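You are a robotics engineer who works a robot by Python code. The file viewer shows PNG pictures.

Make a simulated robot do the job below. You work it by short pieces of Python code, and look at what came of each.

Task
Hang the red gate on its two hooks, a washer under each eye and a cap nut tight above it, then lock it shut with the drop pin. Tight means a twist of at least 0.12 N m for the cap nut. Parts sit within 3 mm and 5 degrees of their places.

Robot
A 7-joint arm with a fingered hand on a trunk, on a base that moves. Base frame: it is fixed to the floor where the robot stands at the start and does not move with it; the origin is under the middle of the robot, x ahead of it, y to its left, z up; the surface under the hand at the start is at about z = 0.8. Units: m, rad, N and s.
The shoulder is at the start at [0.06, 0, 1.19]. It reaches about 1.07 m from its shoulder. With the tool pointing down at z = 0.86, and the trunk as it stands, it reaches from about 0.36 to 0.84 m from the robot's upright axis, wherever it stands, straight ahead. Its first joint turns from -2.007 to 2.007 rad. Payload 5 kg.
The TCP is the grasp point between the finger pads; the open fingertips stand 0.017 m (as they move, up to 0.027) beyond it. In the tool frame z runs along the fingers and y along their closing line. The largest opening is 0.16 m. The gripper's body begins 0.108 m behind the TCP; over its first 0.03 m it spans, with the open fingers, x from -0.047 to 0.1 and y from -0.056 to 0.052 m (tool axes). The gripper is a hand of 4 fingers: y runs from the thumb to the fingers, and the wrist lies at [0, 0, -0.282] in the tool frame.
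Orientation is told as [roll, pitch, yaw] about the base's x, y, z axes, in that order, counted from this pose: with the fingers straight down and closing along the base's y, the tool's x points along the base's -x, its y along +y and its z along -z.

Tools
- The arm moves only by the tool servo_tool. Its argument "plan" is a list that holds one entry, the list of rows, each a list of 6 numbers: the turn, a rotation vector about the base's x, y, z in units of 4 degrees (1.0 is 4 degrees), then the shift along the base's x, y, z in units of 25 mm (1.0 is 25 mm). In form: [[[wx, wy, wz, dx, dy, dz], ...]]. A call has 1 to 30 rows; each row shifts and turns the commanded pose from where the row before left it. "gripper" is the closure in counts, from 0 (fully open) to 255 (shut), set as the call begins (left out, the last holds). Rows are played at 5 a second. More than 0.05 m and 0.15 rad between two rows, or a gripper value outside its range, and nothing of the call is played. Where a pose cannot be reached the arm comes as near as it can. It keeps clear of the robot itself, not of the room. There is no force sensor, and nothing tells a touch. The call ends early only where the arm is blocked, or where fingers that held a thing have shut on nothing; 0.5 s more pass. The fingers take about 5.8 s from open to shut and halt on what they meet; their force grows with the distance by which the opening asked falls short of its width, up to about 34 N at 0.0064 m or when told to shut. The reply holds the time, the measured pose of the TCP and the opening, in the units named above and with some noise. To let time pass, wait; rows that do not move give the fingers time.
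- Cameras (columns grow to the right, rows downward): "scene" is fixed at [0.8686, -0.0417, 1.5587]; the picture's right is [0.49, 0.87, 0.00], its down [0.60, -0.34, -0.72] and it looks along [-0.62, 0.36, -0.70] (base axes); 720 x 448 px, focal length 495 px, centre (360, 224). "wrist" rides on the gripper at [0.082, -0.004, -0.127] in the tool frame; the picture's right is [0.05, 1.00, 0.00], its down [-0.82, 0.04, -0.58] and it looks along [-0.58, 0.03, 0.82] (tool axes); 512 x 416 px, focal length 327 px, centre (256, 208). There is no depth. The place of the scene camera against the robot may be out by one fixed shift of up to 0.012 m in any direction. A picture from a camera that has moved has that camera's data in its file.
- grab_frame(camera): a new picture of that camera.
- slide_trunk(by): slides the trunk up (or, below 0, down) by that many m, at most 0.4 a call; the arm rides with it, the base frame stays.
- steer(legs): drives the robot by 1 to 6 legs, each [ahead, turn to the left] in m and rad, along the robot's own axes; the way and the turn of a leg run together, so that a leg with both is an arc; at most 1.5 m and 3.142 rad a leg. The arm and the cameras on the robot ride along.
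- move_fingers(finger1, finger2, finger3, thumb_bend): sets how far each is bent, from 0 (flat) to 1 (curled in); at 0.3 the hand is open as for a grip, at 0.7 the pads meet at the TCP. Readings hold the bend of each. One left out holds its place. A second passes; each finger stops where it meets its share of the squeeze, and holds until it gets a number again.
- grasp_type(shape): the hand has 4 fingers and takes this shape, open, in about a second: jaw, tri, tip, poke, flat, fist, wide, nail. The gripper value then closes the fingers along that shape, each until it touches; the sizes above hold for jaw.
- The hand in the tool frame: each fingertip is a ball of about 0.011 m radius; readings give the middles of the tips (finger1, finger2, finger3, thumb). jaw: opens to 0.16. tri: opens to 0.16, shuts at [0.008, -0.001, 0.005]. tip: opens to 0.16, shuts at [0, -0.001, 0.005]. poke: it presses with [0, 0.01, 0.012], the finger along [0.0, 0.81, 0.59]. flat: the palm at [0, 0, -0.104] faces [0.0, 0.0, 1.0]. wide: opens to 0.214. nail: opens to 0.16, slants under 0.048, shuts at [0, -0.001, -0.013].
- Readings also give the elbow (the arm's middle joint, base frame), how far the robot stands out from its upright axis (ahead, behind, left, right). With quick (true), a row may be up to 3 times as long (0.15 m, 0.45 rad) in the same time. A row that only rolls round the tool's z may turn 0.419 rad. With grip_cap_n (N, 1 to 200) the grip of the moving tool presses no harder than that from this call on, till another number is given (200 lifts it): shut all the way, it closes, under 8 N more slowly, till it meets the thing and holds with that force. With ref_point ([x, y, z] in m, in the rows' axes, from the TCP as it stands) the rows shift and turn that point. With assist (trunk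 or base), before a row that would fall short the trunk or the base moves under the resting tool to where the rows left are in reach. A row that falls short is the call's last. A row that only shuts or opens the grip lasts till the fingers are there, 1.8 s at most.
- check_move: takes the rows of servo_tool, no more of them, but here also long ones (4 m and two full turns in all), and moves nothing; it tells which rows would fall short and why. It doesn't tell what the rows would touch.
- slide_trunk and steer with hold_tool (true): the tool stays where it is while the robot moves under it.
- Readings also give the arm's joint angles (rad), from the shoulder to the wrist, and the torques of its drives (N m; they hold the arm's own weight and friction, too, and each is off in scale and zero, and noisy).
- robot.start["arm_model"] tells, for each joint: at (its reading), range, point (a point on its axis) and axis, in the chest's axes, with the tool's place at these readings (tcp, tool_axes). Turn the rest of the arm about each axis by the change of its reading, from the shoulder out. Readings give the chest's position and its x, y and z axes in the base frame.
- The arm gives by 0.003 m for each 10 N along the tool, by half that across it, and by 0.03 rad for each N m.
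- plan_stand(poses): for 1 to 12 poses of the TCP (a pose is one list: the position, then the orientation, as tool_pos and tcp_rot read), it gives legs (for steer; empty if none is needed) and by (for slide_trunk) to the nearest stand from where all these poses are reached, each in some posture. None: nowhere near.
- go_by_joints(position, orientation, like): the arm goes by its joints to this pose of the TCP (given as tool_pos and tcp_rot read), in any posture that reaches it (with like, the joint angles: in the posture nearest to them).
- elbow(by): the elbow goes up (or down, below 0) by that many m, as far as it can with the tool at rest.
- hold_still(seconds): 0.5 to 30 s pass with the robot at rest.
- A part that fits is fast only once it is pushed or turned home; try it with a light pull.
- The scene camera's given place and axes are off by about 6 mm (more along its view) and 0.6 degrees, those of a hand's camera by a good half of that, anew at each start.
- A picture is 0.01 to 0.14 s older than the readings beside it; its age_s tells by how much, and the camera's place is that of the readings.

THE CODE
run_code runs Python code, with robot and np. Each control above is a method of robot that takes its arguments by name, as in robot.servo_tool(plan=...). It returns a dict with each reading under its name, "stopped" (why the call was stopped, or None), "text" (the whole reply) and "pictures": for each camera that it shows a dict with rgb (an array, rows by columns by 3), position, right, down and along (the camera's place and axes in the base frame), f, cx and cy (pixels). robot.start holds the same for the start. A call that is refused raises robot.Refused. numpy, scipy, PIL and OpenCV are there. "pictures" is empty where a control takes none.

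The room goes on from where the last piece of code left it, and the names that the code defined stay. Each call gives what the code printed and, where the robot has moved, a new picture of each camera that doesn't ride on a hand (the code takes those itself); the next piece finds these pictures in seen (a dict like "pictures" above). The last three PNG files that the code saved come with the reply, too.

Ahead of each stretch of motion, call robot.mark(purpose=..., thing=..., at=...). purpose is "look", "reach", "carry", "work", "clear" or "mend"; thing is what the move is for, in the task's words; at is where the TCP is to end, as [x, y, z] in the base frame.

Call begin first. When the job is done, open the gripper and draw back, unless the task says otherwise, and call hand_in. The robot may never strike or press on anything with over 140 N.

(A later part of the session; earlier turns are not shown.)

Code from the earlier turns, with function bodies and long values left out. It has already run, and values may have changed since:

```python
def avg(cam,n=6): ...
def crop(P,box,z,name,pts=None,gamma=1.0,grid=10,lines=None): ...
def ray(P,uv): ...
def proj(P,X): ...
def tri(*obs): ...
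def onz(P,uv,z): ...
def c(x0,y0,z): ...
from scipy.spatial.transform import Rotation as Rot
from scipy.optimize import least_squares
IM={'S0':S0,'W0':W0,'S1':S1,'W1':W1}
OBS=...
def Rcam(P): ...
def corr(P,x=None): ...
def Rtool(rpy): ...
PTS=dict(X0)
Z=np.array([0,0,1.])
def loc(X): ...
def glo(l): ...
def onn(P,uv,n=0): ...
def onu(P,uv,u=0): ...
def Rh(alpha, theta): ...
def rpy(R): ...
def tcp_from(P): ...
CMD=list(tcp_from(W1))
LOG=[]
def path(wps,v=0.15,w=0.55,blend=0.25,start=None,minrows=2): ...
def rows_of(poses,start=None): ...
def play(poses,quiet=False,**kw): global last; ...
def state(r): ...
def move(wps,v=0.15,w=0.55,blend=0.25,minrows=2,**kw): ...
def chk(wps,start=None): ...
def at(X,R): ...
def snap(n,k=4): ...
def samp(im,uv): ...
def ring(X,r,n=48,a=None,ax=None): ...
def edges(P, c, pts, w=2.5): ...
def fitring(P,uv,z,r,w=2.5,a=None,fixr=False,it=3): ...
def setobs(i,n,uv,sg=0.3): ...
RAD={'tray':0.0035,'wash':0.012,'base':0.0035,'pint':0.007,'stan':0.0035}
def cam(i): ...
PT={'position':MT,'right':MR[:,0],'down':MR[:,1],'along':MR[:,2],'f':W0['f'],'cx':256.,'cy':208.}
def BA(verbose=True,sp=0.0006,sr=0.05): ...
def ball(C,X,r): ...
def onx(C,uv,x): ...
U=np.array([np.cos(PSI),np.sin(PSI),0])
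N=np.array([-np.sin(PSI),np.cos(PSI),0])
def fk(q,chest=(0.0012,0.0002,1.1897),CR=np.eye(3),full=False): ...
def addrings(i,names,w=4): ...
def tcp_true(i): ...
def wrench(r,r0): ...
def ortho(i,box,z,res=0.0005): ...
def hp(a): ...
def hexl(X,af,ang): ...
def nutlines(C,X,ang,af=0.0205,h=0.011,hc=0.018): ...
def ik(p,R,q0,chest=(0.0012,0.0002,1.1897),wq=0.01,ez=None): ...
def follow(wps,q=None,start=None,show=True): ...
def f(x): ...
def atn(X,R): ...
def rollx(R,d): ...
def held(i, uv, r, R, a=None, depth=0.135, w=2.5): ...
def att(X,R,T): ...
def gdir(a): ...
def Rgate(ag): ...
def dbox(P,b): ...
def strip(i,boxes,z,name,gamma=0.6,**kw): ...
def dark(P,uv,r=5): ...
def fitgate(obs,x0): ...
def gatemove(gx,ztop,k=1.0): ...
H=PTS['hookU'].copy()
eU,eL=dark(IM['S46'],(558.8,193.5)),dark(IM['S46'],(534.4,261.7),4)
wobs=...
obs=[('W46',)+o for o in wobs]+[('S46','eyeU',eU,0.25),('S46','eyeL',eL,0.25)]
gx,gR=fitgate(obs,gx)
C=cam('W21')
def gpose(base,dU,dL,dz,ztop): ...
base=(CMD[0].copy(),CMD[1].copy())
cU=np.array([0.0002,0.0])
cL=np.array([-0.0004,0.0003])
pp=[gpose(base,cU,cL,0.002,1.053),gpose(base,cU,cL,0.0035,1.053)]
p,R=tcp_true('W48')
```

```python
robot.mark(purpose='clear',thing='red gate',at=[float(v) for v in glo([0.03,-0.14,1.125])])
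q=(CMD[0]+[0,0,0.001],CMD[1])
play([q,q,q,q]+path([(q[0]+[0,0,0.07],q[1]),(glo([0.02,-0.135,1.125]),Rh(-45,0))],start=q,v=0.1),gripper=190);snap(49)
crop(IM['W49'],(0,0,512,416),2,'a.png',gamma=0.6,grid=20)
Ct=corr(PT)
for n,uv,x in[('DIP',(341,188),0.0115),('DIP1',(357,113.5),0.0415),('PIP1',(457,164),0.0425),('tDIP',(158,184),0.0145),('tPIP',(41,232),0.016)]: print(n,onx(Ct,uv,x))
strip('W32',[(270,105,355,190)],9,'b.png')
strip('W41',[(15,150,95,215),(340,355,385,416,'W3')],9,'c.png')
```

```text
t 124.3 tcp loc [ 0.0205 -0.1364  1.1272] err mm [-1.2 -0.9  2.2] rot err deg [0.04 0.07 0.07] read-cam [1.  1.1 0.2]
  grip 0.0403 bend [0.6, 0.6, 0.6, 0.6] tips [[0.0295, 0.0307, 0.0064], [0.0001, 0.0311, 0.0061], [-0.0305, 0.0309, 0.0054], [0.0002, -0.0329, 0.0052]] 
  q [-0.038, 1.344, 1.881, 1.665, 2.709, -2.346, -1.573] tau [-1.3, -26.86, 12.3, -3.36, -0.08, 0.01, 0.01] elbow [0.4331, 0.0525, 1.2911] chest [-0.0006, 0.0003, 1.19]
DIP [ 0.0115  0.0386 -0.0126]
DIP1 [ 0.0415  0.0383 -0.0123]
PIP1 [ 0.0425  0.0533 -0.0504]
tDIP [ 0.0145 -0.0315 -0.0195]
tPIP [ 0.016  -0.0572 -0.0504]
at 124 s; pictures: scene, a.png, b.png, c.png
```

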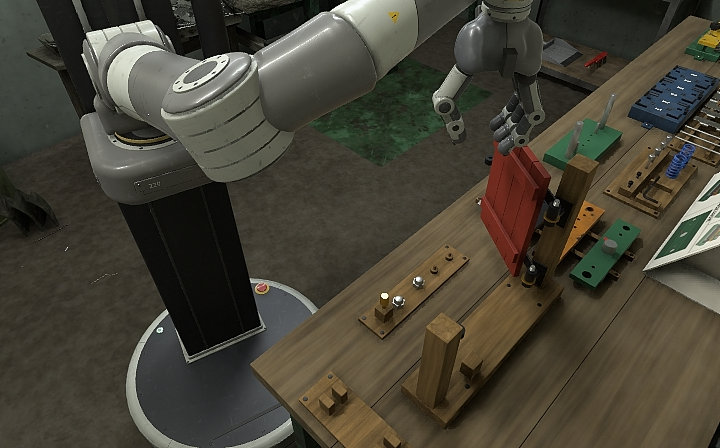

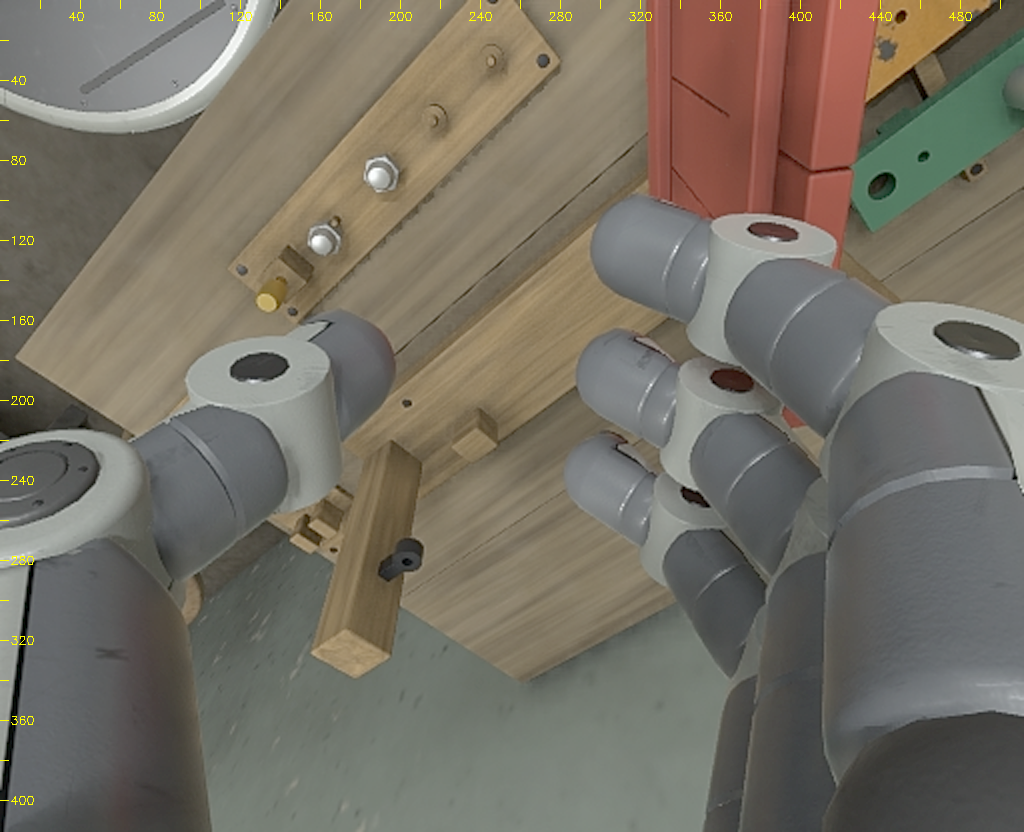

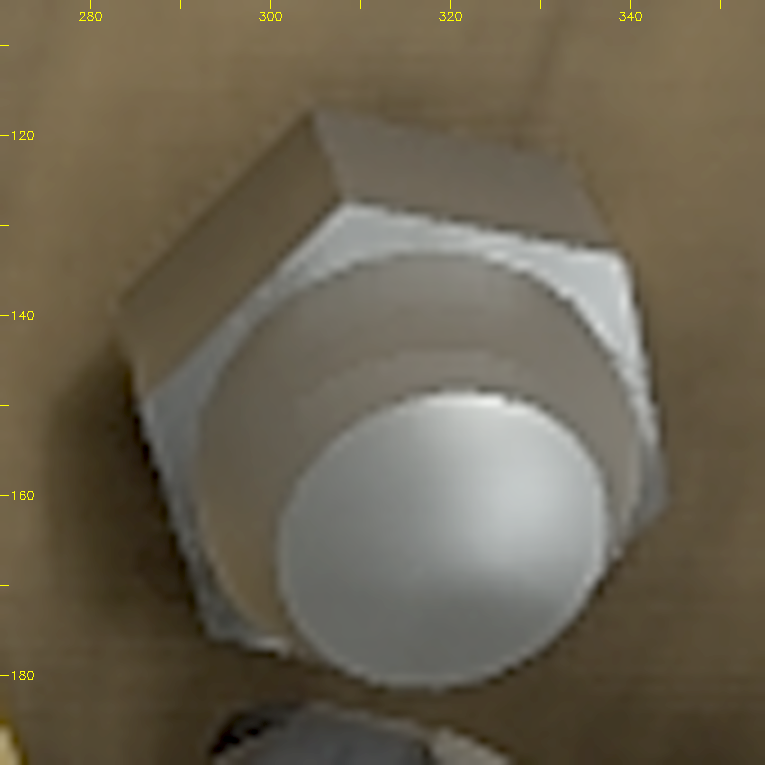

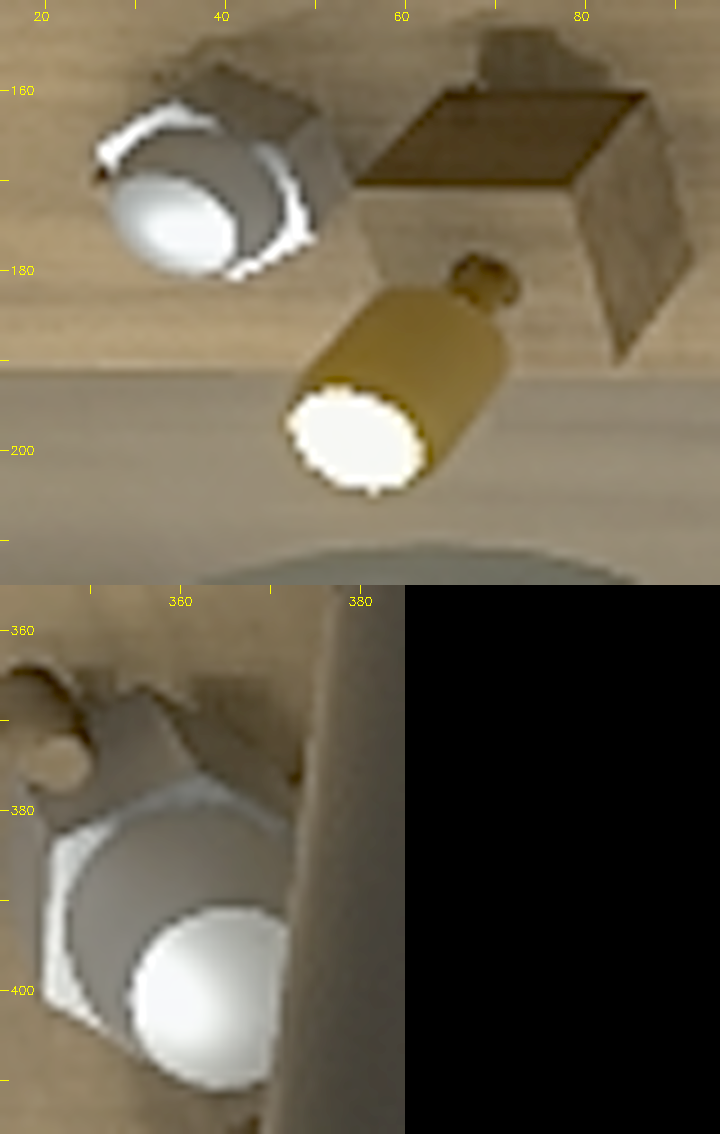

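```python
addrings('W41',['trayS3','trayS4','pintop','standS2'],w=2);addrings('W49',['trayS2','trayS3','trayS4','pintop','baseS2'],w=2)
BA(False,sp=0.001);H=PTS['hookU'].copy();H[2]=0
e32=c(270,105,9);e3=c(200,140,4);e41=c(15,150,9);e3b=c(340,355-65,9)
NO={'A':[('W32',1,e32(*p)) for p in[(345,203),(627,255),(668,500),(212,635),(141,401)]]+[('W32',0,e32(*p)) for p in[(313,107),(568,157),(115,310)]]+[('W3',1,e3(*p)) for p in[(394,659),(392,731),(455,769),(521,732),(526,662),(461,622)]]+[('W3',0,e3(*p)) for p in[(450,603),(388,634)]],
'B':[('W41',1,e41(*p)) for p in[(178,101),(96,155),(316,238),(232,281),(274,145)]]+[('W41',0,e41(*p)) for p in[(220,64),(319,107),(355,200)]]+[('W3',1,e3b(*p)) for p in[(52,836),(44,995),(197,772)]]+[('W3',0,e3b(140,686))]}
def fitnut(obs,x0,fix=None):
    x0=np.array(x0,float)
    def f(x):
        r=[]
        for i,top,uv in obs:
            q=proj(cam(i),hexl(glo([x[0],x[1],x[2]-(0 if top else x[4])]),x[5],np.degrees(x[3])))-uv;r.append(q[np.linalg.norm(q,axis=1).argmin()])
        if fix is not None: r.append((x-x0)[fix]/0.00005)
        return np.concatenate(r)
    s=least_squares(f,x0,x_scale=[1e-3]*3+[0.1]+[1e-3]*2);print(s.x,np.degrees(s.x[3]),'rms',s.fun.std().round(2));return s.x
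nA=fitnut(NO['A'],[0.1,-0.16,0.82,0,0.01,0.02]);nB=fitnut(NO['B'],[0.161,-0.158,0.82,0,0.01,0.02])
print('dome ring A',loc(tri((cam('W32'),e32(442,540)),(cam('W3'),e3(469,719)))[0]),'B',loc(tri((cam('W41'),e41(173,222)),(cam('W3'),e3b(226,998)))[0]))
e28=c(100,80,4);e32b=c(140,110,4)
print('pedB top',loc(tri((cam('W32'),e32b(570,538)),(cam('W30'),(200+287/8,80+352/8)))[0]),'pegB',loc(tri((cam('W32'),e32b(577,584)),(cam('W30'),(200+287/8,80+377/8)))[0]))
print('block',loc(onz(cam('W41'),e41(571,186),0.836)),loc(onz(cam('W41'),e41(648,91),0.8085)),loc(onz(cam('W41'),e41(354,183),0.836)),loc(PTS['pintop']))
```

```text
W41 trayS3 [0.  0.1] 4.22 0.14
W41 trayS4 [-0.1  0.1] 4.03 0.1
W41 pintop [0.6 0.1] 6.27 0.15
W41 standS2 [-1.2  0.9] 4.45 0.45
W49 trayS2 [-1.1 -0. ] 3.88 0.08
W49 trayS3 [-1.1  0.2] 4.12 0.1
W49 trayS4 [-0.9  0.2] 3.74 0.09
W49 pintop [-1.2  0.3] 6.07 0.08
W49 baseS2 [-0.9  0.4] 3.77 0.11
cost 77.15742337888871 n 403
S [ 0.0009 -0.0037  0.0098 -0.0046 -0.0142 -0.007 ] [0.0012 0.0011 0.0013 0.0013 0.0013 0.0012]
W [0.0047 0.0012 0.0054 0.0019 0.0035 0.0079] [0.0002 0.0003 0.0006 0.0007 0.0007 0.0011]
{'W0': [-0.2, 0.2, 0.1], 'W10': [-0.0, -0.6, -0.2], 'W11': [-0.1, -0.2, 0.6], 'W12': [0.5, 0.5, -0.0], 'W13': [-0.3, -0.1, -0.2], 'W14': [-1.4, 1.0, 0.4], 'W15': [0.1, 0.5, -0.3], 'W16': [-0.2, -0.8, 0.4], 'W19': [0.1, -0.1, 0.7], 'W2': [0.7, -0.0, -0.3], 'W20': [-1.0, -1.0, -0.3], 'W21': [0.8, 0.9, -0.3], 'W22': [-0.2, -0.4, 0.4], 'W25': [1.0, 1.0, -0.3], 'W28': [-0.2, -1.0, 0.1], 'W3': [0.3, 1.5, 0.8], 'W30': [0.6, -0.9, 0.3], 'W31': [-0.7, -0.9, -0.7], 'W32': [-1.2, -0.5, -0.1], 'W33': [0.1, -0.5, 0.0], 'W36': [0.4, 0.3, -0.4], 'W38': [0.0, -0.5, -0.6], 'W39': [0.0, 0.8, 1.1], 'W4': [0.1, 0.0, -0.6], 'W40': [-0.6, 0.3, -0.8], 'W41': [0.9, -0.2, 1.1], 'W44':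 [-0.9, -0.5, 0.9], 'W45': [1.0, 0.5, 1.0], 'W46': [-1.1, -0.6, -1.6], 'W47': [-0.3, 0.7, -0.5], 'W48': [1.2, -0.3, -0.0], 'W49': [0.5, 0.9, -0.6], 'W5': [1.0, -0.8, 0.5], 'W7': [-0.9, -1.5, -0.3], 'W8': [-0.9, 0.8, 0.1], 'W9': [0.4, 1.1, 0.2]}
[ 0.0994 -0.1599  0.8199  0.0026  0.0101  0.0202] 0.1491923535741578 rms 0.36
[ 0.1601 -0.1575  0.8203 -0.0025  0.0107  0.0201] -0.1454632341200143 rms 0.48
dome ring A [ 0.0995 -0.1599  0.8278] B [ 0.1603 -0.1572  0.828 ]
pedB top [ 0.0515 -0.1597  0.817 ] pegB [ 0.0516 -0.1598  0.8247]
block [ 0.2106 -0.1468  0.836 ] [ 0.2086 -0.1488  0.8085] [ 0.187 -0.147  0.836] [ 0.1974 -0.1601  0.8683]
at 124 s; pictures: none, as the robot has not moved
```

```python
def seg(a,b,r,n=7): return np.c_[np.linspace(a,b,n),np.full(n,r)]
def disc(c,r,hw):
    a=np.linspace(0,2*np.pi,16,endpoint=False)
    return np.vstack([np.c_[np.full(16,c[0]+s*hw),c[1]+r*np.cos(a),c[2]+r*np.sin(a),np.zeros(16)] for s in(-1,0,1)])
def finger(x,K,Pp,D,T,r,sg):
    K,Pp,D,T=[np.array([x,*v]) for v in(K,Pp,D,T)];ax=(T-D)/np.linalg.norm(T-D);do=np.array([0,ax[2],-ax[1]])*sg
    nl=T+ax*r*1.0+do*r*0.95
    return np.vstack([seg(K,Pp,r+0.0015),seg(Pp,D,r+0.0005),seg(D,T,r),disc(Pp,r+0.0025,r+0.002),disc(D,r+0.001,r+0.001),seg(nl-[0.007,0,0],nl+[0.007,0,0],0.001,3)])
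def handpts(shape='tip',o=0.0,creep=False):
    L={}
    if shape=='tip':
        L['f2']=finger(0,(0.04,-0.105),(0.0533+0.55*o,-0.0505),(0.0386+0.85*o,-0.0126),(0.019+o,0.0062),0.011,1)
        L['th']=finger(0,(-0.04,-0.108),(-0.0572-0.7*o,-0.0504),(-0.0315-0.9*o,-0.0195),(-0.0205-o,0.004),0.013,-1)
    else:
        L['f2']=finger(0,(0.04,-0.105),(0.066+0.55*o,-0.056),(0.045+o,-0.021),(0.02+o,-0.012),0.011,1)
        L['th']=finger(0,(-0.04,-0.108),(-0.072-0.7*o,-0.055),(-0.047-o,-0.021),(-0.021-o,-0.014),0.013,-1)
    for n,x in(('f1',0.03),('f3',-0.03)):
        L[n]=finger(x,(0.04,-0.105),(0.074,-0.06),(0.092,-0.023),(0.100,0.002),0.011,1) if creep else finger(x,(0.04,-0.105),(0.08,-0.065),(0.108,-0.035),(0.125,-0.015),0.011,1)
    g=np.array([[x,y,z,0.015] for x in np.linspace(-0.033,0.033,5) for y in np.linspace(-0.04,0.038,5) for z in(-0.12,-0.135,-0.15)])
    L['palm']=g;L['cam']=np.vstack([seg([0.083,0,-0.132],[0.092,0,-0.144],0.015,3),seg([0.04,0,-0.135],[0.08,0,-0.135],0.007)]);L['box']=seg([-0.06,0,-0.135],[-0.06,0,-0.155],0.013,3)
    L['wrist']=np.vstack([seg([0,0,-0.17],[0,0,-0.21],0.036,3),seg([0,0,-0.24],[0,0,-0.285],0.06,3)])
    return L
def obst(ag=125):
    B={'post':(0,(-0.074,-0.0385,-0.0175,0.0175,0.8,1.1003)),'plateL':(0,(-0.039,-0.036,-0.015,0.015,0.848,0.889)),'plateU':(0,(-0.039,-0.036,-0.015,0.015,0.999,1.04)),'armL':(0,(-0.039,0,-0.0055,0.0055,0.863,0.874)),'armU':(0,(-0.039,0,-0.0055,0.0055,1.014,1.025)),
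    'base':(0,(-0.075,0.283,-0.044,0.044,0.8,0.826)),'postL':(0,(0.248,0.2815,-0.0175,0.0175,0.8,1.01)),'keeper':(0,(0.214,0.25,-0.0095,0.0095,0.947,0.9615)),'stop':(0,(0.175,0.201,0.008,0.03,0.8,0.857)),
    'table':(0,(-1,0.42,-0.263,0.26,0.75,0.803)),'tray':(0,(-0.026,0.234,-0.189,-0.13,0.8,0.8075)),'pinblk':(0,(0.186,0.209,-0.172,-0.148,0.8,0.836)),'pin':(0,(0.191,0.204,-0.1665,-0.1535,0.8,0.8685)),
    'gate':(ag,(0.037,0.204,-0.0063,0.0063,0.84,1.075)),'batL':(ag,(0.040,0.2,0,0.014,0.877,0.901)),'batU':(ag,(0.040,0.2,0,0.014,1.028,1.052)),'strapL':(ag,(0,0.15,-0.009,-0.006,0.878,0.899)),'strapU':(ag,(0,0.15,-0.009,-0.006,1.029,1.05)),'latch':(ag,(0.2,0.234,-0.0095,0.0095,0.962,0.976))}
    return B
def clear(pose,L,B,extra=[],top=4):
    out=[]
    for n,Pn in L.items():
        X=loc(pose[0]+Pn[:,:3]@pose[1].T)
        for m,(ag,b) in B.items():
            a=np.radians(ag);Y=np.c_[X[:,0]*np.cos(a)-X[:,1]*np.sin(a),X[:,0]*np.sin(a)+X[:,1]*np.cos(a),X[:,2]]
            q=np.maximum(np.array(b[0::2])-Y,Y-np.array(b[1::2]));d=np.linalg.norm(np.maximum(q,0),axis=1)+np.minimum(q.max(1),0)-Pn[:,3]
            out.append((round(float(d.min()*1000),1),n,m))
        for m,(r,z0,z1) in extra:
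            q=np.c_[np.hypot(X[:,0],X[:,1])-r,np.maximum(z0-X[:,2],X[:,2]-z1)];d=np.linalg.norm(np.maximum(q,0),axis=1)+np.minimum(q.max(1),0)-Pn[:,3];out.append((round(float(d.min()*1000),1),n,m))
    return sorted(out)[:top]
TIP=np.array([0,0,0.0051])
for th in(45,52):
    for a in(-62,-56,-50,-44,0,6,12,18,24):
        ps=at(glo([0,0,0.9065]),Rh(a,th));w_=ps[0]-0.282*ps[1][:,2]
        print(th,a,'reach',round(np.linalg.norm(w_-[0.0612,0,1.19]),3),clear(ps,handpts('tip',0.0),obst(),[('upper',(0.012,1.012,1.075))],2),clear(ps,handpts('tip',0.007),obst(),[('upper',(0.012,1.012,1.075))],2),clear(ps,{'f1':handpts('tip',0,True)['f1']},obst(),top=1))
print(clear(at(glo([0.0515,-0.16,0.8235]),Rh(30,45)),handpts('tip',0.007),obst(),top=7))
for X in([0.0994,-0.16,0.812],[0.1601,-0.1575,0.812],[0.0515,-0.16,0.82],[0,0,1.057]): print(X,clear((glo(X),Rh(150,0)),handpts('nail',0.007),obst(),top=5))
for a in(135,145,160,170,180): print(a,clear((glo([0,0,1.056]),Rh(a,0)),handpts('nail',0.003,True),obst(),top=3))
```

```text
45 -62 reach 0.796 [(-0.6, 'f2', 'post'), (0.9, 'f2', 'strapL')] [(-0.5, 'f2', 'post'), (7.0, 'f2', 'strapL')] [(9.6, 'f1', 'post')]
45 -56 reach 0.781 [(1.0, 'f2', 'strapL'), (3.5, 'f2', 'post')] [(3.3, 'f2', 'post'), (7.3, 'f2', 'strapL')] [(16.6, 'f1', 'post')]
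45 -50 reach 0.764 [(1.1, 'f2', 'strapL'), (7.2, 'f2', 'post')] [(6.3, 'f2', 'post'), (7.3, 'f2', 'strapL')] [(24.1, 'f1', 'post')]
45 -44 reach 0.746 [(1.2, 'f2', 'strapL'), (11.1, 'f2', 'post')] [(7.5, 'f2', 'strapL'), (7.8, 'f2', 'post')] [(31.2, 'f1', 'post')]
45 0 reach 0.597 [(5.3, 'th', 'gate'), (5.7, 'f2', 'strapL')] [(-0.8, 'th', 'gate'), (2.2, 'th', 'batL')] [(54.1, 'f1', 'armU')]
45 6 reach 0.576 [(3.7, 'th', 'strapL'), (5.3, 'th', 'gate')] [(-1.2, 'th', 'gate'), (1.8, 'th', 'batL')] [(54.6, 'f1', 'armU')]
45 12 reach 0.557 [(0.8, 'th', 'strapL'), (5.6, 'th', 'gate')] [(-1.2, 'th', 'gate'), (2.3, 'th', 'batL')] [(55.1, 'f1', 'armU')]
45 18 reach 0.539 [(0.2, 'th', 'strapL'), (3.2, 'th', 'gate')] [(-1.8, 'th', 'gate'), (0.4, 'th', 'strapL')] [(55.6, 'f1', 'armU')]
45 24 reach 0.522 [(-1.0, 'th', 'strapL'), (0.5, 'th', 'gate')] [(-3.6, 'th', 'gate'), (0.4, 'th', 'strapL')] [(56.1, 'f1', 'armU')]
52 -62 reach 0.816 [(0.9, 'f2', 'post'), (0.9, 'f2', 'strapL')] [(0.5, 'f2', 'post'), (7.0, 'f2', 'strapL')] [(13.3, 'f1', 'post')]
52 -56 reach 0.799 [(1.1, 'f2', 'strapL'), (5.1, 'f2', 'post')] [(3.6, 'f2', 'post'), (7.3, 'f2', 'strapL')] [(19.8, 'f1', 'post')]
52 -50 reach 0.78 [(1.1, 'f2', 'strapL'), (8.7, 'f2', 'post')] [(6.4, 'f2', 'post'), (7.4, 'f2', 'strapL')] [(25.8, 'f1', 'post')]
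52 -44 reach 0.761 [(1.3, 'f2', 'strapL'), (12.5, 'f2', 'post')] [(7.3, 'f2', 'post'), (7.5, 'f2', 'strapL')] [(32.9, 'f1', 'post')]
52 0 reach 0.596 [(4.9, 'th', 'gate'), (5.7, 'f2', 'strapL')] [(-1.1, 'th', 'gate'), (2.2, 'th', 'batL')] [(64.5, 'f1', 'armU')]
52 6 reach 0.573 [(4.1, 'th', 'strapL'), (4.9, 'th', 'gate')] [(-1.5, 'th', 'gate'), (1.8, 'th', 'batL')] [(64.9, 'f1', 'armU')]
52 12 reach 0.552 [(2.3, 'th', 'strapL'), (5.3, 'th', 'gate')] [(-1.5, 'th', 'gate'), (2.7, 'th', 'batL')] [(65.4, 'f1', 'armU')]
52 18 reach 0.531 [(0.7, 'th', 'strapL'), (4.3, 'th', 'gate')] [(-1.7, 'th', 'gate'), (2.3, 'th', 'batL')] [(65.9, 'f1', 'armU')]
52 24 reach 0.512 [(-2.3, 'th', 'strapL'), (1.6, 'th', 'gate')] [(-3.4, 'th', 'gate'), (-0.8, 'th', 'strapL')] [(66.4, 'f1', 'armU')]
[(-1.5, 'f2', 'tray'), (-1.1, 'th', 'tray'), (2.5, 'f3', 'table'), (3.0, 'f2', 'table'), (3.4, 'th', 'table'), (8.3, 'f3', 'base'), (20.2, 'palm', 'pin')]
[0.0994, -0.16, 0.812] [(1.9, 'f2', 'tray'), (2.2, 'th', 'tray'), (6.4, 'f2', 'table'), (6.7, 'th', 'table'), (13.0, 'f1', 'table')]
[0.1601, -0.1575, 0.812] [(1.9, 'f2', 'tray'), (2.2, 'th', 'tray'), (4.3, 'f2', 'pinblk'), (6.4, 'f2', 'table'), (6.7, 'th', 'table')]
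[0.0515, -0.16, 0.82] [(9.9, 'f2', 'tray'), (10.2, 'th', 'tray'), (14.4, 'f2', 'table'), (14.7, 'th', 'table'), (21.0, 'f1', 'table')]
[0, 0, 1.057] [(11.4, 'th', 'strapU'), (11.7, 'th', 'post'), (20.4, 'f2', 'gate'), (21.0, 'f2', 'strapU'), (23.9, 'f2', 'batU')]
135 [(1.0, 'th', 'post'), (6.6, 'th', 'strapU'), (20.2, 'f2', 'strapU')]
145 [(7.4, 'th', 'strapU'), (7.5, 'th', 'post'), (18.3, 'f2', 'strapU')]
160 [(7.9, 'th', 'strapU'), (14.9, 'f2', 'strapU'), (15.7, 'f2', 'gate')]
170 [(8.6, 'th', 'strapU'), (10.7, 'f2', 'gate'), (12.3, 'f2', 'strapU')]
180 [(5.0, 'f2', 'gate'), (5.7, 'f3', 'gate'), (7.9, 'f3', 'batU')]
at 124 s; pictures: none, as the robot has not moved
```

```python
Rq=Rh(150,0);XN=glo([nA[0],nA[1],0.8125])
robot.mark(purpose='reach',thing='cap nut',at=[float(v) for v in XN])
TN=np.array([0,-0.0012,0]);OFF=np.array([0.0005,-0.0002,-0.0003])
wps=[(glo([0.09,-0.16,1.10]),Rh(0,0)),(XN+[0,0,0.19],Rh(70,0)),(XN+[0,0,0.08],Rh(140,0)),att(XN+[0,0,0.04]+OFF,Rq,TN),att(XN+[0,0,0.004]+OFF,Rq,TN)]
r=chk(wps)
if 'every row is in reach' in r['text']:
    last=robot.grasp_type(shape='nail')
    move(wps,v=0.12,w=0.7,blend=0.2,gripper=208,grip_cap_n=8);snap(50)
    crop(IM['W50'],(0,0,512,416),2,'a.png',gamma=0.6,grid=20,pts=proj(cam('W50'),list(PTS.values())),lines=[proj(cam('W50'),hexl(glo(nA[:3]),0.0202,0))])
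```

```text
every row is in reach
fingertips at the last pose, as now bent (base frame): [[0.394, 0.299, 0.81], [0.372, 0.32, 0.81], [0.35, 0.34, 0.81], [0.416, 0.366, 0.811]]
t 131.4 tcp loc [ 0.1   -0.16   0.816] err mm [ 0.4  0.5 -0.2] rot err deg [0.14 0.17 0.14] read-cam [-0.2 -1.2  0.4]
  grip 0.029 bend [0.01, 0.68, 0.02, 0.53] tips [[0.0302, 0.1244, -0.0148], [0.0, 0.0254, -0.011], [-0.0298, 0.1234, -0.0136], [0.0002, -0.0263, -0.0134]] 
  q [-0.026, 1.079, 0.941, 2.004, 2.121, -0.972, 1.192] tau [-1.02, -25.16, 8.53, -3.62, -0.07, 0.16, -0.01] elbow [0.4128, 0.0376, 1.3559] chest [-0.0005, 0.0004, 1.1902]
at 131 s; pictures: scene, a.png
```

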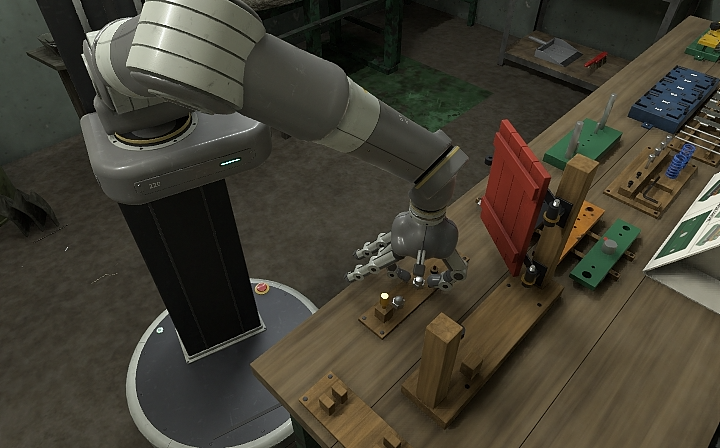

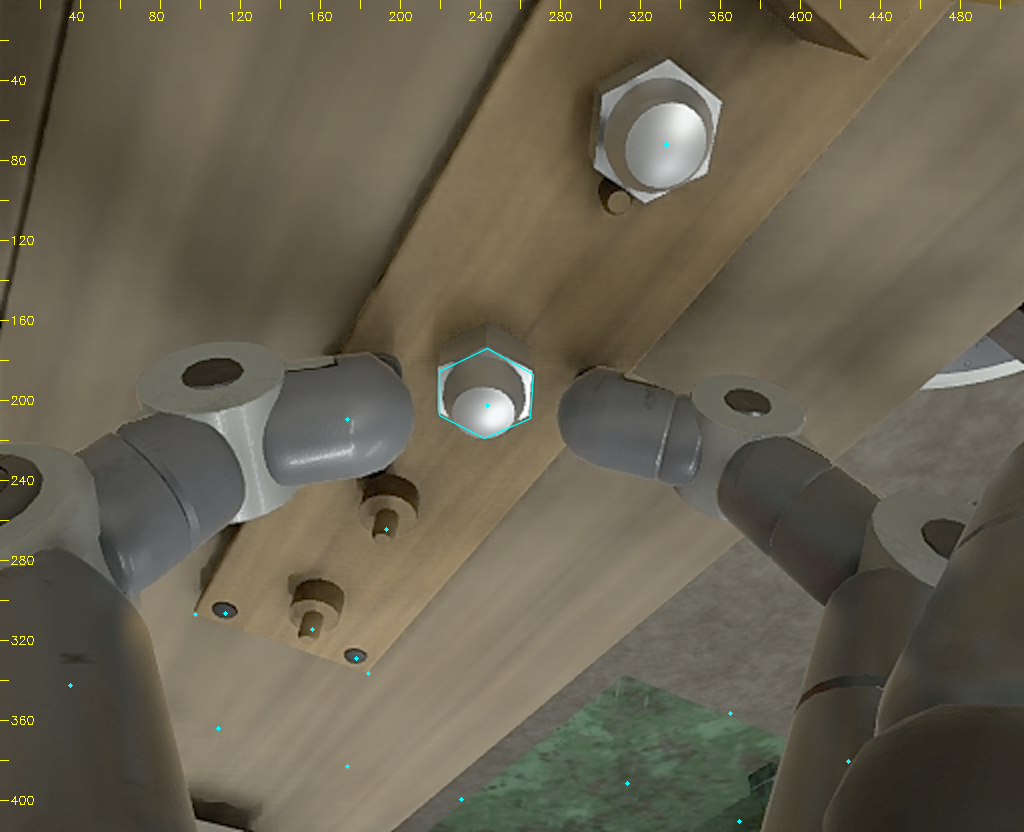

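```python
q=(CMD[0]+[-0.0002,0,-0.004],Rq)
play([q,q],quiet=True);play([q]*5,gripper=255,grip_cap_n=8);snap(51)
crop(IM['W51'],(160,130,330,280),5,'a.png',gamma=0.7)
robot.mark(purpose='carry',thing='cap nut',at=[float(v) for v in glo([0.0515,-0.1598,0.82])])
if not last['stopped']:
    move([(CMD[0]+[0,0,0.005],Rq)],v=0.02);snap(52)
    crop(IM['W52'],(160,130,330,280),5,'b.png',gamma=0.7)
    crop(IM['S52'],(385,250,465,315),10,'c.png',gamma=0.7)
```

```text
t 134.3 tcp loc [ 0.1    -0.1606  0.8143] err mm [0.  0.3 2.1] rot err deg [0.2  0.15 0.21] read-cam [-0.4  0.4 -1.9]
  grip 0.0115 bend [0.16, 0.73, 0.23, 0.57] tips [[0.0301, 0.1065, -0.0017], [-0.0001, 0.0151, -0.0114], [-0.0294, 0.1, 0.0033], [0.0002, -0.0213, -0.0142]] 
  q [-0.03, 1.082, 0.935, 2.004, 2.114, -0.967, 1.194] tau [-1.11, -24.21, 8.41, -4.39, -0.27, 0.25, 0.02] elbow [0.4103, 0.0417, 1.3535] chest [-0.0008, 0.0002, 1.1901]
t 135.1 tcp loc [ 0.1016 -0.1597  0.8177] err mm [ 1.3 -0.9  0.5] rot err deg [0.16 0.14 0.22] read-cam [-0.8  1.  -1.2]
  grip 0.0101 bend [0.22, 0.73, 0.27, 0.57] tips [[0.03, 0.0995, 0.0012], [0.0, 0.0154, -0.0116], [-0.0296, 0.0952, 0.0039], [0.0002, -0.0213, -0.0142]] 
  q [-0.024, 1.075, 0.941, 2.005, 2.122, -0.97, 1.189] tau [-0.79, -25.31, 8.67, -4.79, -0.01, -0.02, 0.08] elbow [0.4129, 0.04, 1.354] chest [-0.0007, 0.0003, 1.19]
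at 135 s; pictures: scene, a.png, b.png, c.png
```

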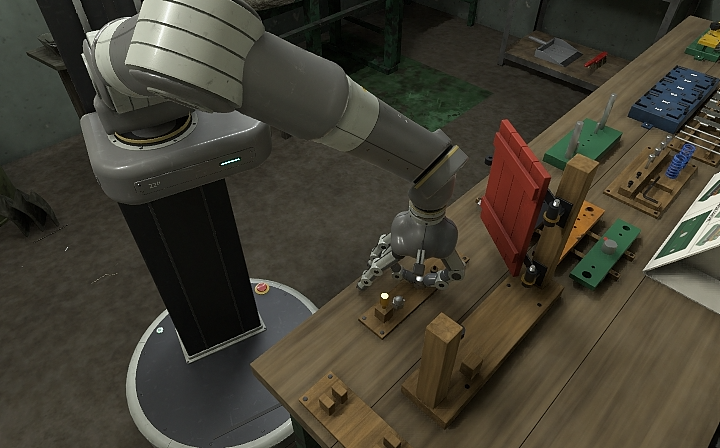

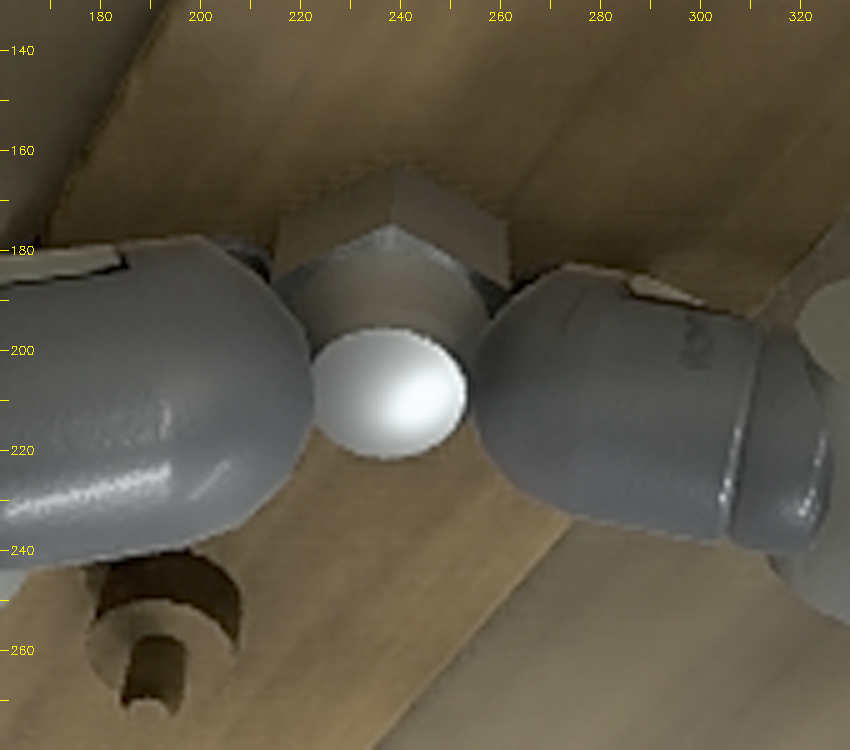

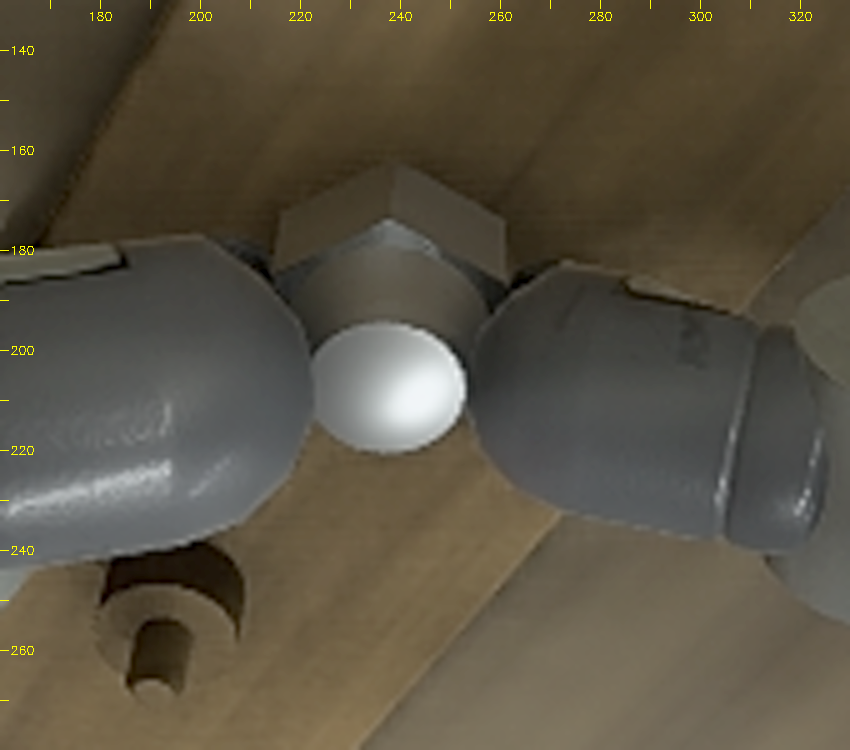

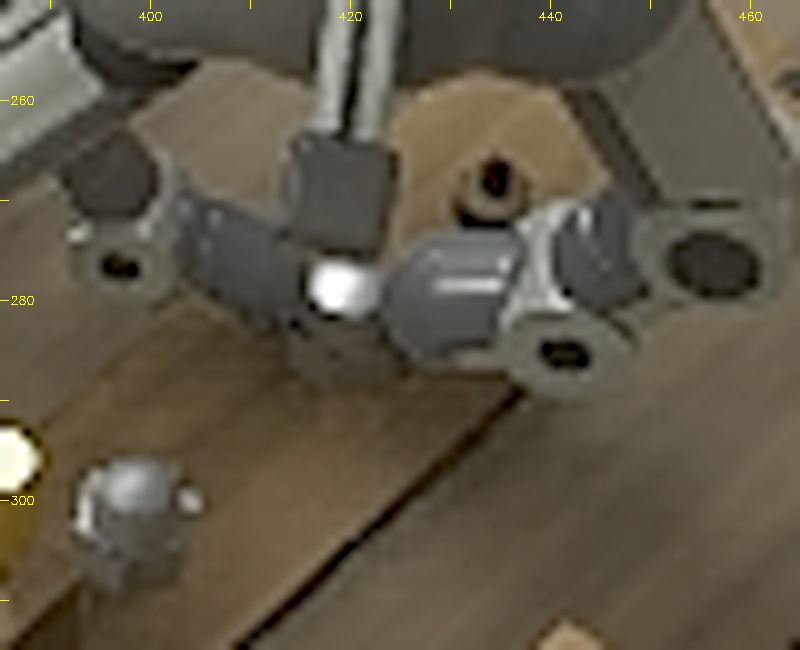

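```python
def dome(i,uv=(238,207),depth=0.135,w=2.5,a=None): return held(i,uv,0.0063,None,depth=depth,w=w,a=a)
print(fitring(IM['W50'],(241.5,206),0.8278,0.0063,w=2)[2:],fitring(IM['W32'],e32(442,540),0.8278,0.0063,w=2)[2:])
move([(CMD[0]+[0,0,0.003],Rq)],v=0.01);snap(53)
for i in('W51','W52','W53'): print(dome(i))
crop(IM['W53'],(160,130,330,280),5,'b.png',gamma=0.7)
```

```text
(np.float64(0.00650058864537779), np.float64(0.112028284664911)) (np.float64(0.006521953240234691), np.float64(0.09958109432449329))
t 136.0 tcp loc [ 0.1011 -0.1606  0.8202] err mm [ 0.3 -0.8  0. ] rot err deg [0.29 0.14 0.19] read-cam [ 0.6 -0.8  0.1]
  grip 0.0101 bend [0.25, 0.73, 0.27, 0.57] tips [[0.0295, 0.0972, 0.0042], [0.0, 0.0154, -0.0116], [-0.0296, 0.0952, 0.0039], [0.0002, -0.0213, -0.0142]] 
  q [-0.021, 1.068, 0.944, 2.009, 2.129, -0.972, 1.185] tau [-0.92, -25.16, 8.86, -4.8, -0.03, -0.01, -0.06] elbow [0.4096, 0.0403, 1.3583] chest [-0.0006, 0.0005, 1.1901]
(array([ 0.0028, -0.0023, -0.0171]), array([237.1867, 208.9566]), np.float64(0.0065591066650348825), np.float64(0.18503183459903538))
(array([ 0.0031, -0.0024, -0.0169]), array([237.1464, 207.852 ]), np.float64(0.006542689947434357), np.float64(0.1269838136224554))
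(array([ 0.0031, -0.0024, -0.0168]), array([237.1306, 207.7956]), np.float64(0.006540438602285468), np.float64(0.11052555220029205))
at 136 s; pictures: scene, b.png
```

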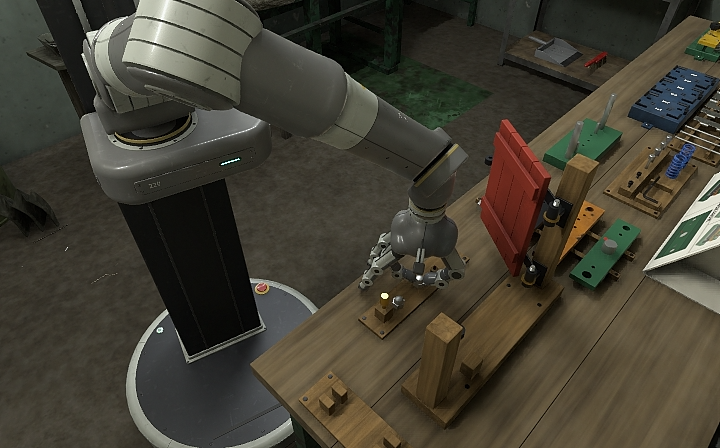

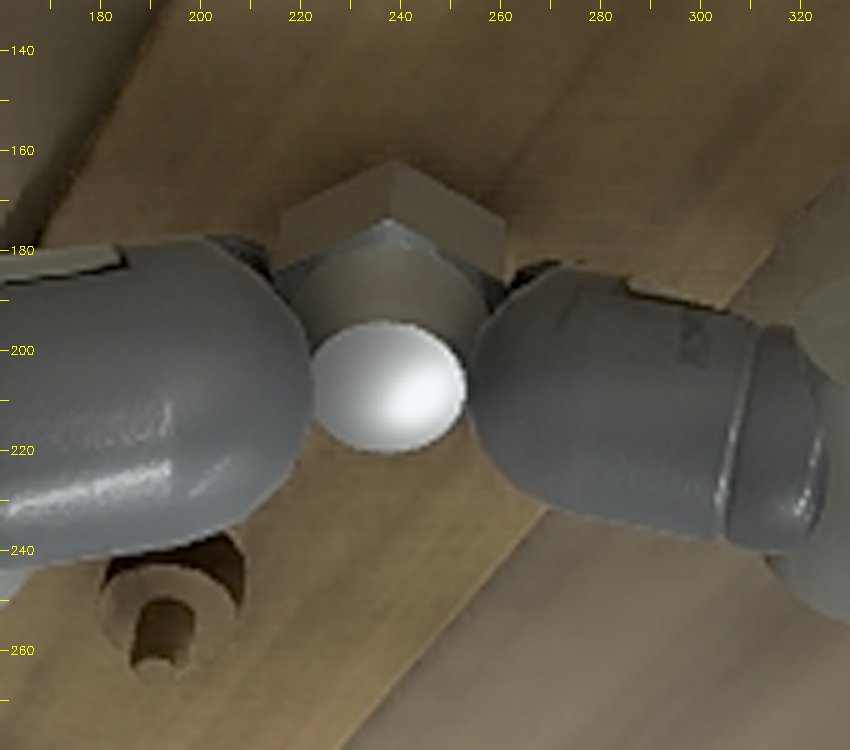

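```python
def dome(i,uv=(238,207),depth=0.135,w=2.5,a=None): return held(i,uv,0.0065,None,depth=depth,w=w,a=a)
TB=np.array([0.0004,-0.0025,0.0048]);ped=glo([0.0515,-0.1598,0.817]);OFF=np.array([-0.0003,0.0003,-0.0003])
move([(CMD[0]+[0,0,0.017],Rq),att(ped+[0,0,0.016]+OFF,Rq,TB),att(ped+[0,0,0.0095]+OFF,Rq,TB)],v=0.04,blend=0.15);snap(54)
addrings('W54',['trayS1','trayS2'],w=3);RAD['dome']=0.0065
addrings('W50',['trayS1','trayS2'],w=3)
setobs('W41','domeB',e41(173,222),0.5);setobs('W3','domeB',e3b(226,998),0.5);setobs('W50','domeB',fitring(IM['W50'],(333,73),0.828,0.0065,w=2)[0],0.3)
BA(['domeB'],sp=0.001)
p,R=tcp_true('W54');print('true-cmd',p-CMD[0],'nut-ped',p+R@TB-ped,dome('W54'))
crop(IM['W54'],(0,0,512,416),2,'a.png',gamma=0.6,grid=20,pts=proj(cam('W54'),list(PTS.values())),lines=[proj(cam('W54'),ring(ped,0.0075)),proj(cam('W54'),ring(ped-[0,0,0.008],0.0075))])
```

```text
t 138.5 tcp loc [ 0.0526 -0.1622  0.8324] err mm [ 0.4 -0.4  1.4] rot err deg [ 0.17  0.19 -0.  ] read-cam [ 1.1 -0.4 -3. ]
  grip 0.0101 bend [0.25, 0.73, 0.27, 0.57] tips [[0.0295, 0.0972, 0.0042], [0.0, 0.0154, -0.0116], [-0.0296, 0.0952, 0.0039], [0.0002, -0.0213, -0.0142]] 
  q [-0.122, 1.073, 0.963, 1.939, 2.197, -1.019, 1.225] tau [-0.89, -25.65, 9.59, -4.34, -0.11, 0.16, 0.01] elbow [0.403, 0.0738, 1.3553] chest [0.0007, 0.0005, 1.189]
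W54 trayS1 [-0.8  1. ] 4.01 0.13
W54 trayS2 [-0.   0.5] 4.23 0.51
W50 trayS1 [-0.2 -1.2] 4.03 0.23
W50 trayS2 [-0.2 -1.2] 3.98 0.12
cost 80.72565513774833 n 414
S [ 0.0009 -0.0037  0.0097 -0.0046 -0.0142 -0.007 ] [0.0012 0.0011 0.0012 0.0013 0.0013 0.0012]
W [0.0047 0.0012 0.0054 0.0018 0.0034 0.0079] [0.0002 0.0003 0.0006 0.0007 0.0007 0.0011]
{'W0': [-0.2, 0.2, 0.1], 'W10': [-0.0, -0.6, -0.2], 'W11': [-0.2, -0.2, 0.6], 'W12': [0.5, 0.5, -0.1], 'W13': [-0.3, -0.1, -0.3], 'W14': [-1.4, 1.0, 0.3], 'W15': [0.1, 0.5, -0.3], 'W16': [-0.2, -0.8, 0.4], 'W19': [0.2, -0.0, 0.7], 'W2': [0.7, -0.0, -0.3], 'W20': [-1.0, -1.0, -0.3], 'W21': [0.8, 0.9, -0.3], 'W22': [-0.2, -0.4, 0.4], 'W25': [1.0, 1.0, -0.3], 'W28': [-0.2, -0.9, 0.1], 'W3': [0.3, 1.5, 0.8], 'W30': [0.6, -0.9, 0.3], 'W31': [-0.6, -0.9, -0.8], 'W32': [-1.2, -0.4, -0.1], 'W33': [0.1, -0.4, 0.0], 'W36': [0.4, 0.3, -0.4], 'W38': [0.0, -0.5, -0.6], 'W39': [0.0, 0.8, 1.1], 'W4': [0.1, 0.0, -0.7], 'W40': [-0.6, 0.3, -0.8], 'W41': [0.8, -0.2, 1.1], 'W44': [-0.9, -0.5, 0.9], 'W45': [1.0, 0.5, 1.0], 'W46': [-1.0, -0.6, -1.7], 'W47': [-0.3, 0.7, -0.5], 'W48': [1.2, -0.3, -0.1], 'W49': [0.5, 0.9, -0.6], 'W5': [1.0, -0.8, 0.4], 'W50': [-0.5, 0.2, 0.5], 'W54': [0.4, -0.7, 0.2], 'W7': [-0.9, -1.4, -0.3], 'W8': [-0.9, 0.8, 0.0], 'W9': [0.4, 1.2, 0.1]}
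domeB [0.4126 0.2868 0.8281] [ 0.1603 -0.1573  0.8281] [0.3 0.4 0.7] {'W41': (0.1, 0.2), 'W3': (0.1, -0.1), 'W50': (-0.0, 0.0)}
true-cmd [ 0.0007 -0.0012  0.0015] nut-ped [ 0.0004 -0.0009  0.0107] (array([ 0.0005, -0.0025, -0.0132]), array([237.1054, 207.7902]), np.float64(0.006512397312052248), np.float64(0.13437048843919921))
at 139 s; pictures: scene, a.png
```

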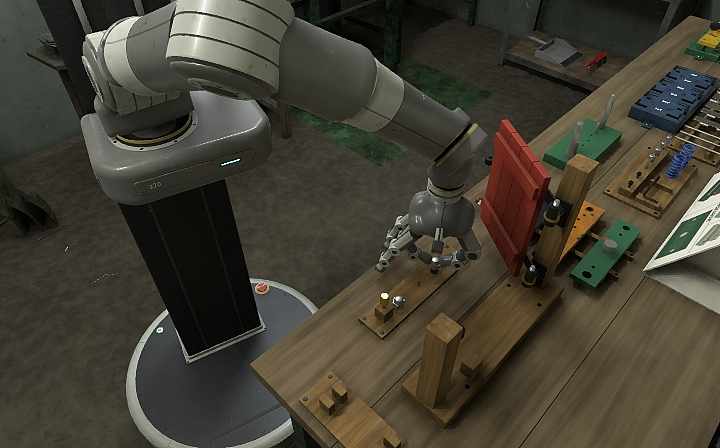

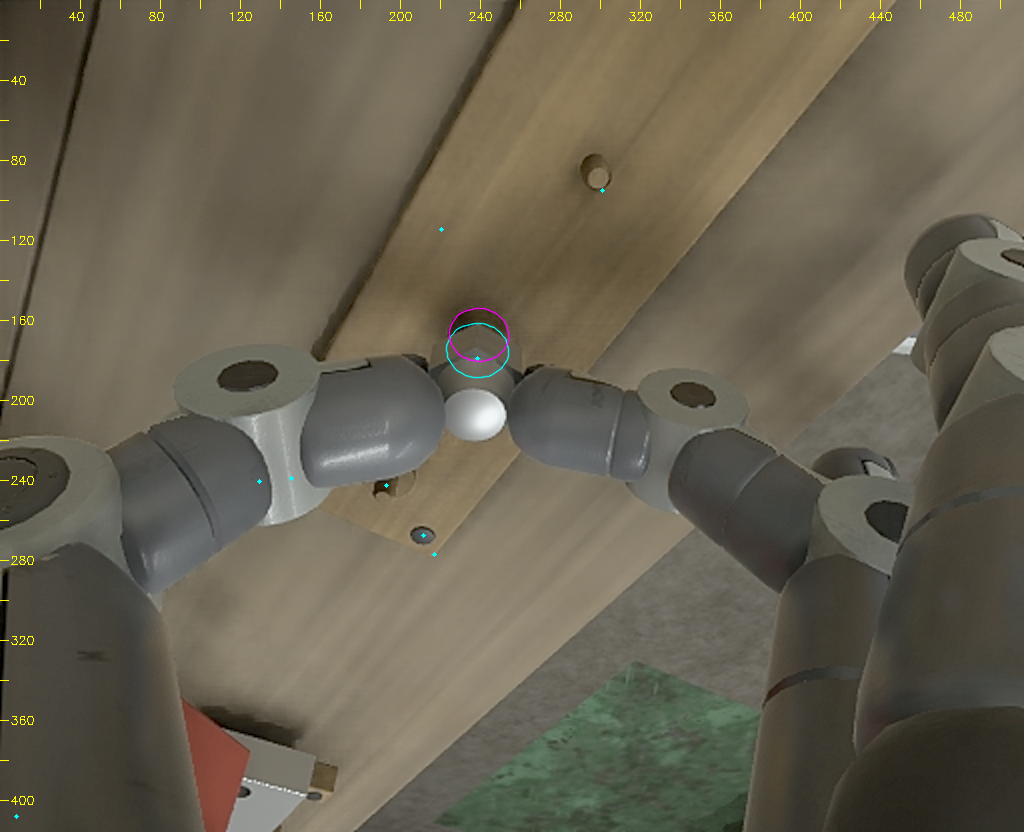

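```python
OBS[:]=[o for o in OBS if not(o[0]=='W54' and o[1]=='trayS2')]
d=np.array([-0.0003,0.0006,0])
move([(CMD[0]+d+[0,0,-0.002],Rq),(CMD[0]+d+[0,0,-0.0103],Rq)],v=0.015,blend=0.1);snap(55)
print(dome('W55'),wrench(LOG[-1][0],LOG[-2][0]))
crop(IM['W55'],(160,130,330,280),5,'b.png',gamma=0.7)
crop(IM['S55'],(395,235,475,300),10,'c.png',gamma=0.7)
```

```text
t 139.8 tcp loc [ 0.0522 -0.1628  0.8215] err mm [-0.1 -0.9  0.8] rot err deg [0.33 0.2  0.03] read-cam [ 0.3 -0.7  0.7]
  grip 0.0105 bend [0.25, 0.73, 0.27, 0.57] tips [[0.0295, 0.0972, 0.0042], [0.0004, 0.0151, -0.0122], [-0.0296, 0.0952, 0.0039], [0.0002, -0.0213, -0.0142]] 
  q [-0.134, 1.087, 0.948, 1.932, 2.178, -1.007, 1.23] tau [-1.49, -24.98, 8.56, -4.39, -0.22, 0.33, 0.04] elbow [0.4044, 0.082, 1.347] chest [0.0004, 0.0002, 1.1891]
(array([ 0.0008, -0.0025, -0.0139]), array([236.9941, 208.285 ]), np.float64(0.006566483997817973), np.float64(0.1125771882404052)) [-0.2501 -1.362   3.3898  0.1324  0.0666  0.0314]
at 140 s; pictures: scene, b.png, c.png
```

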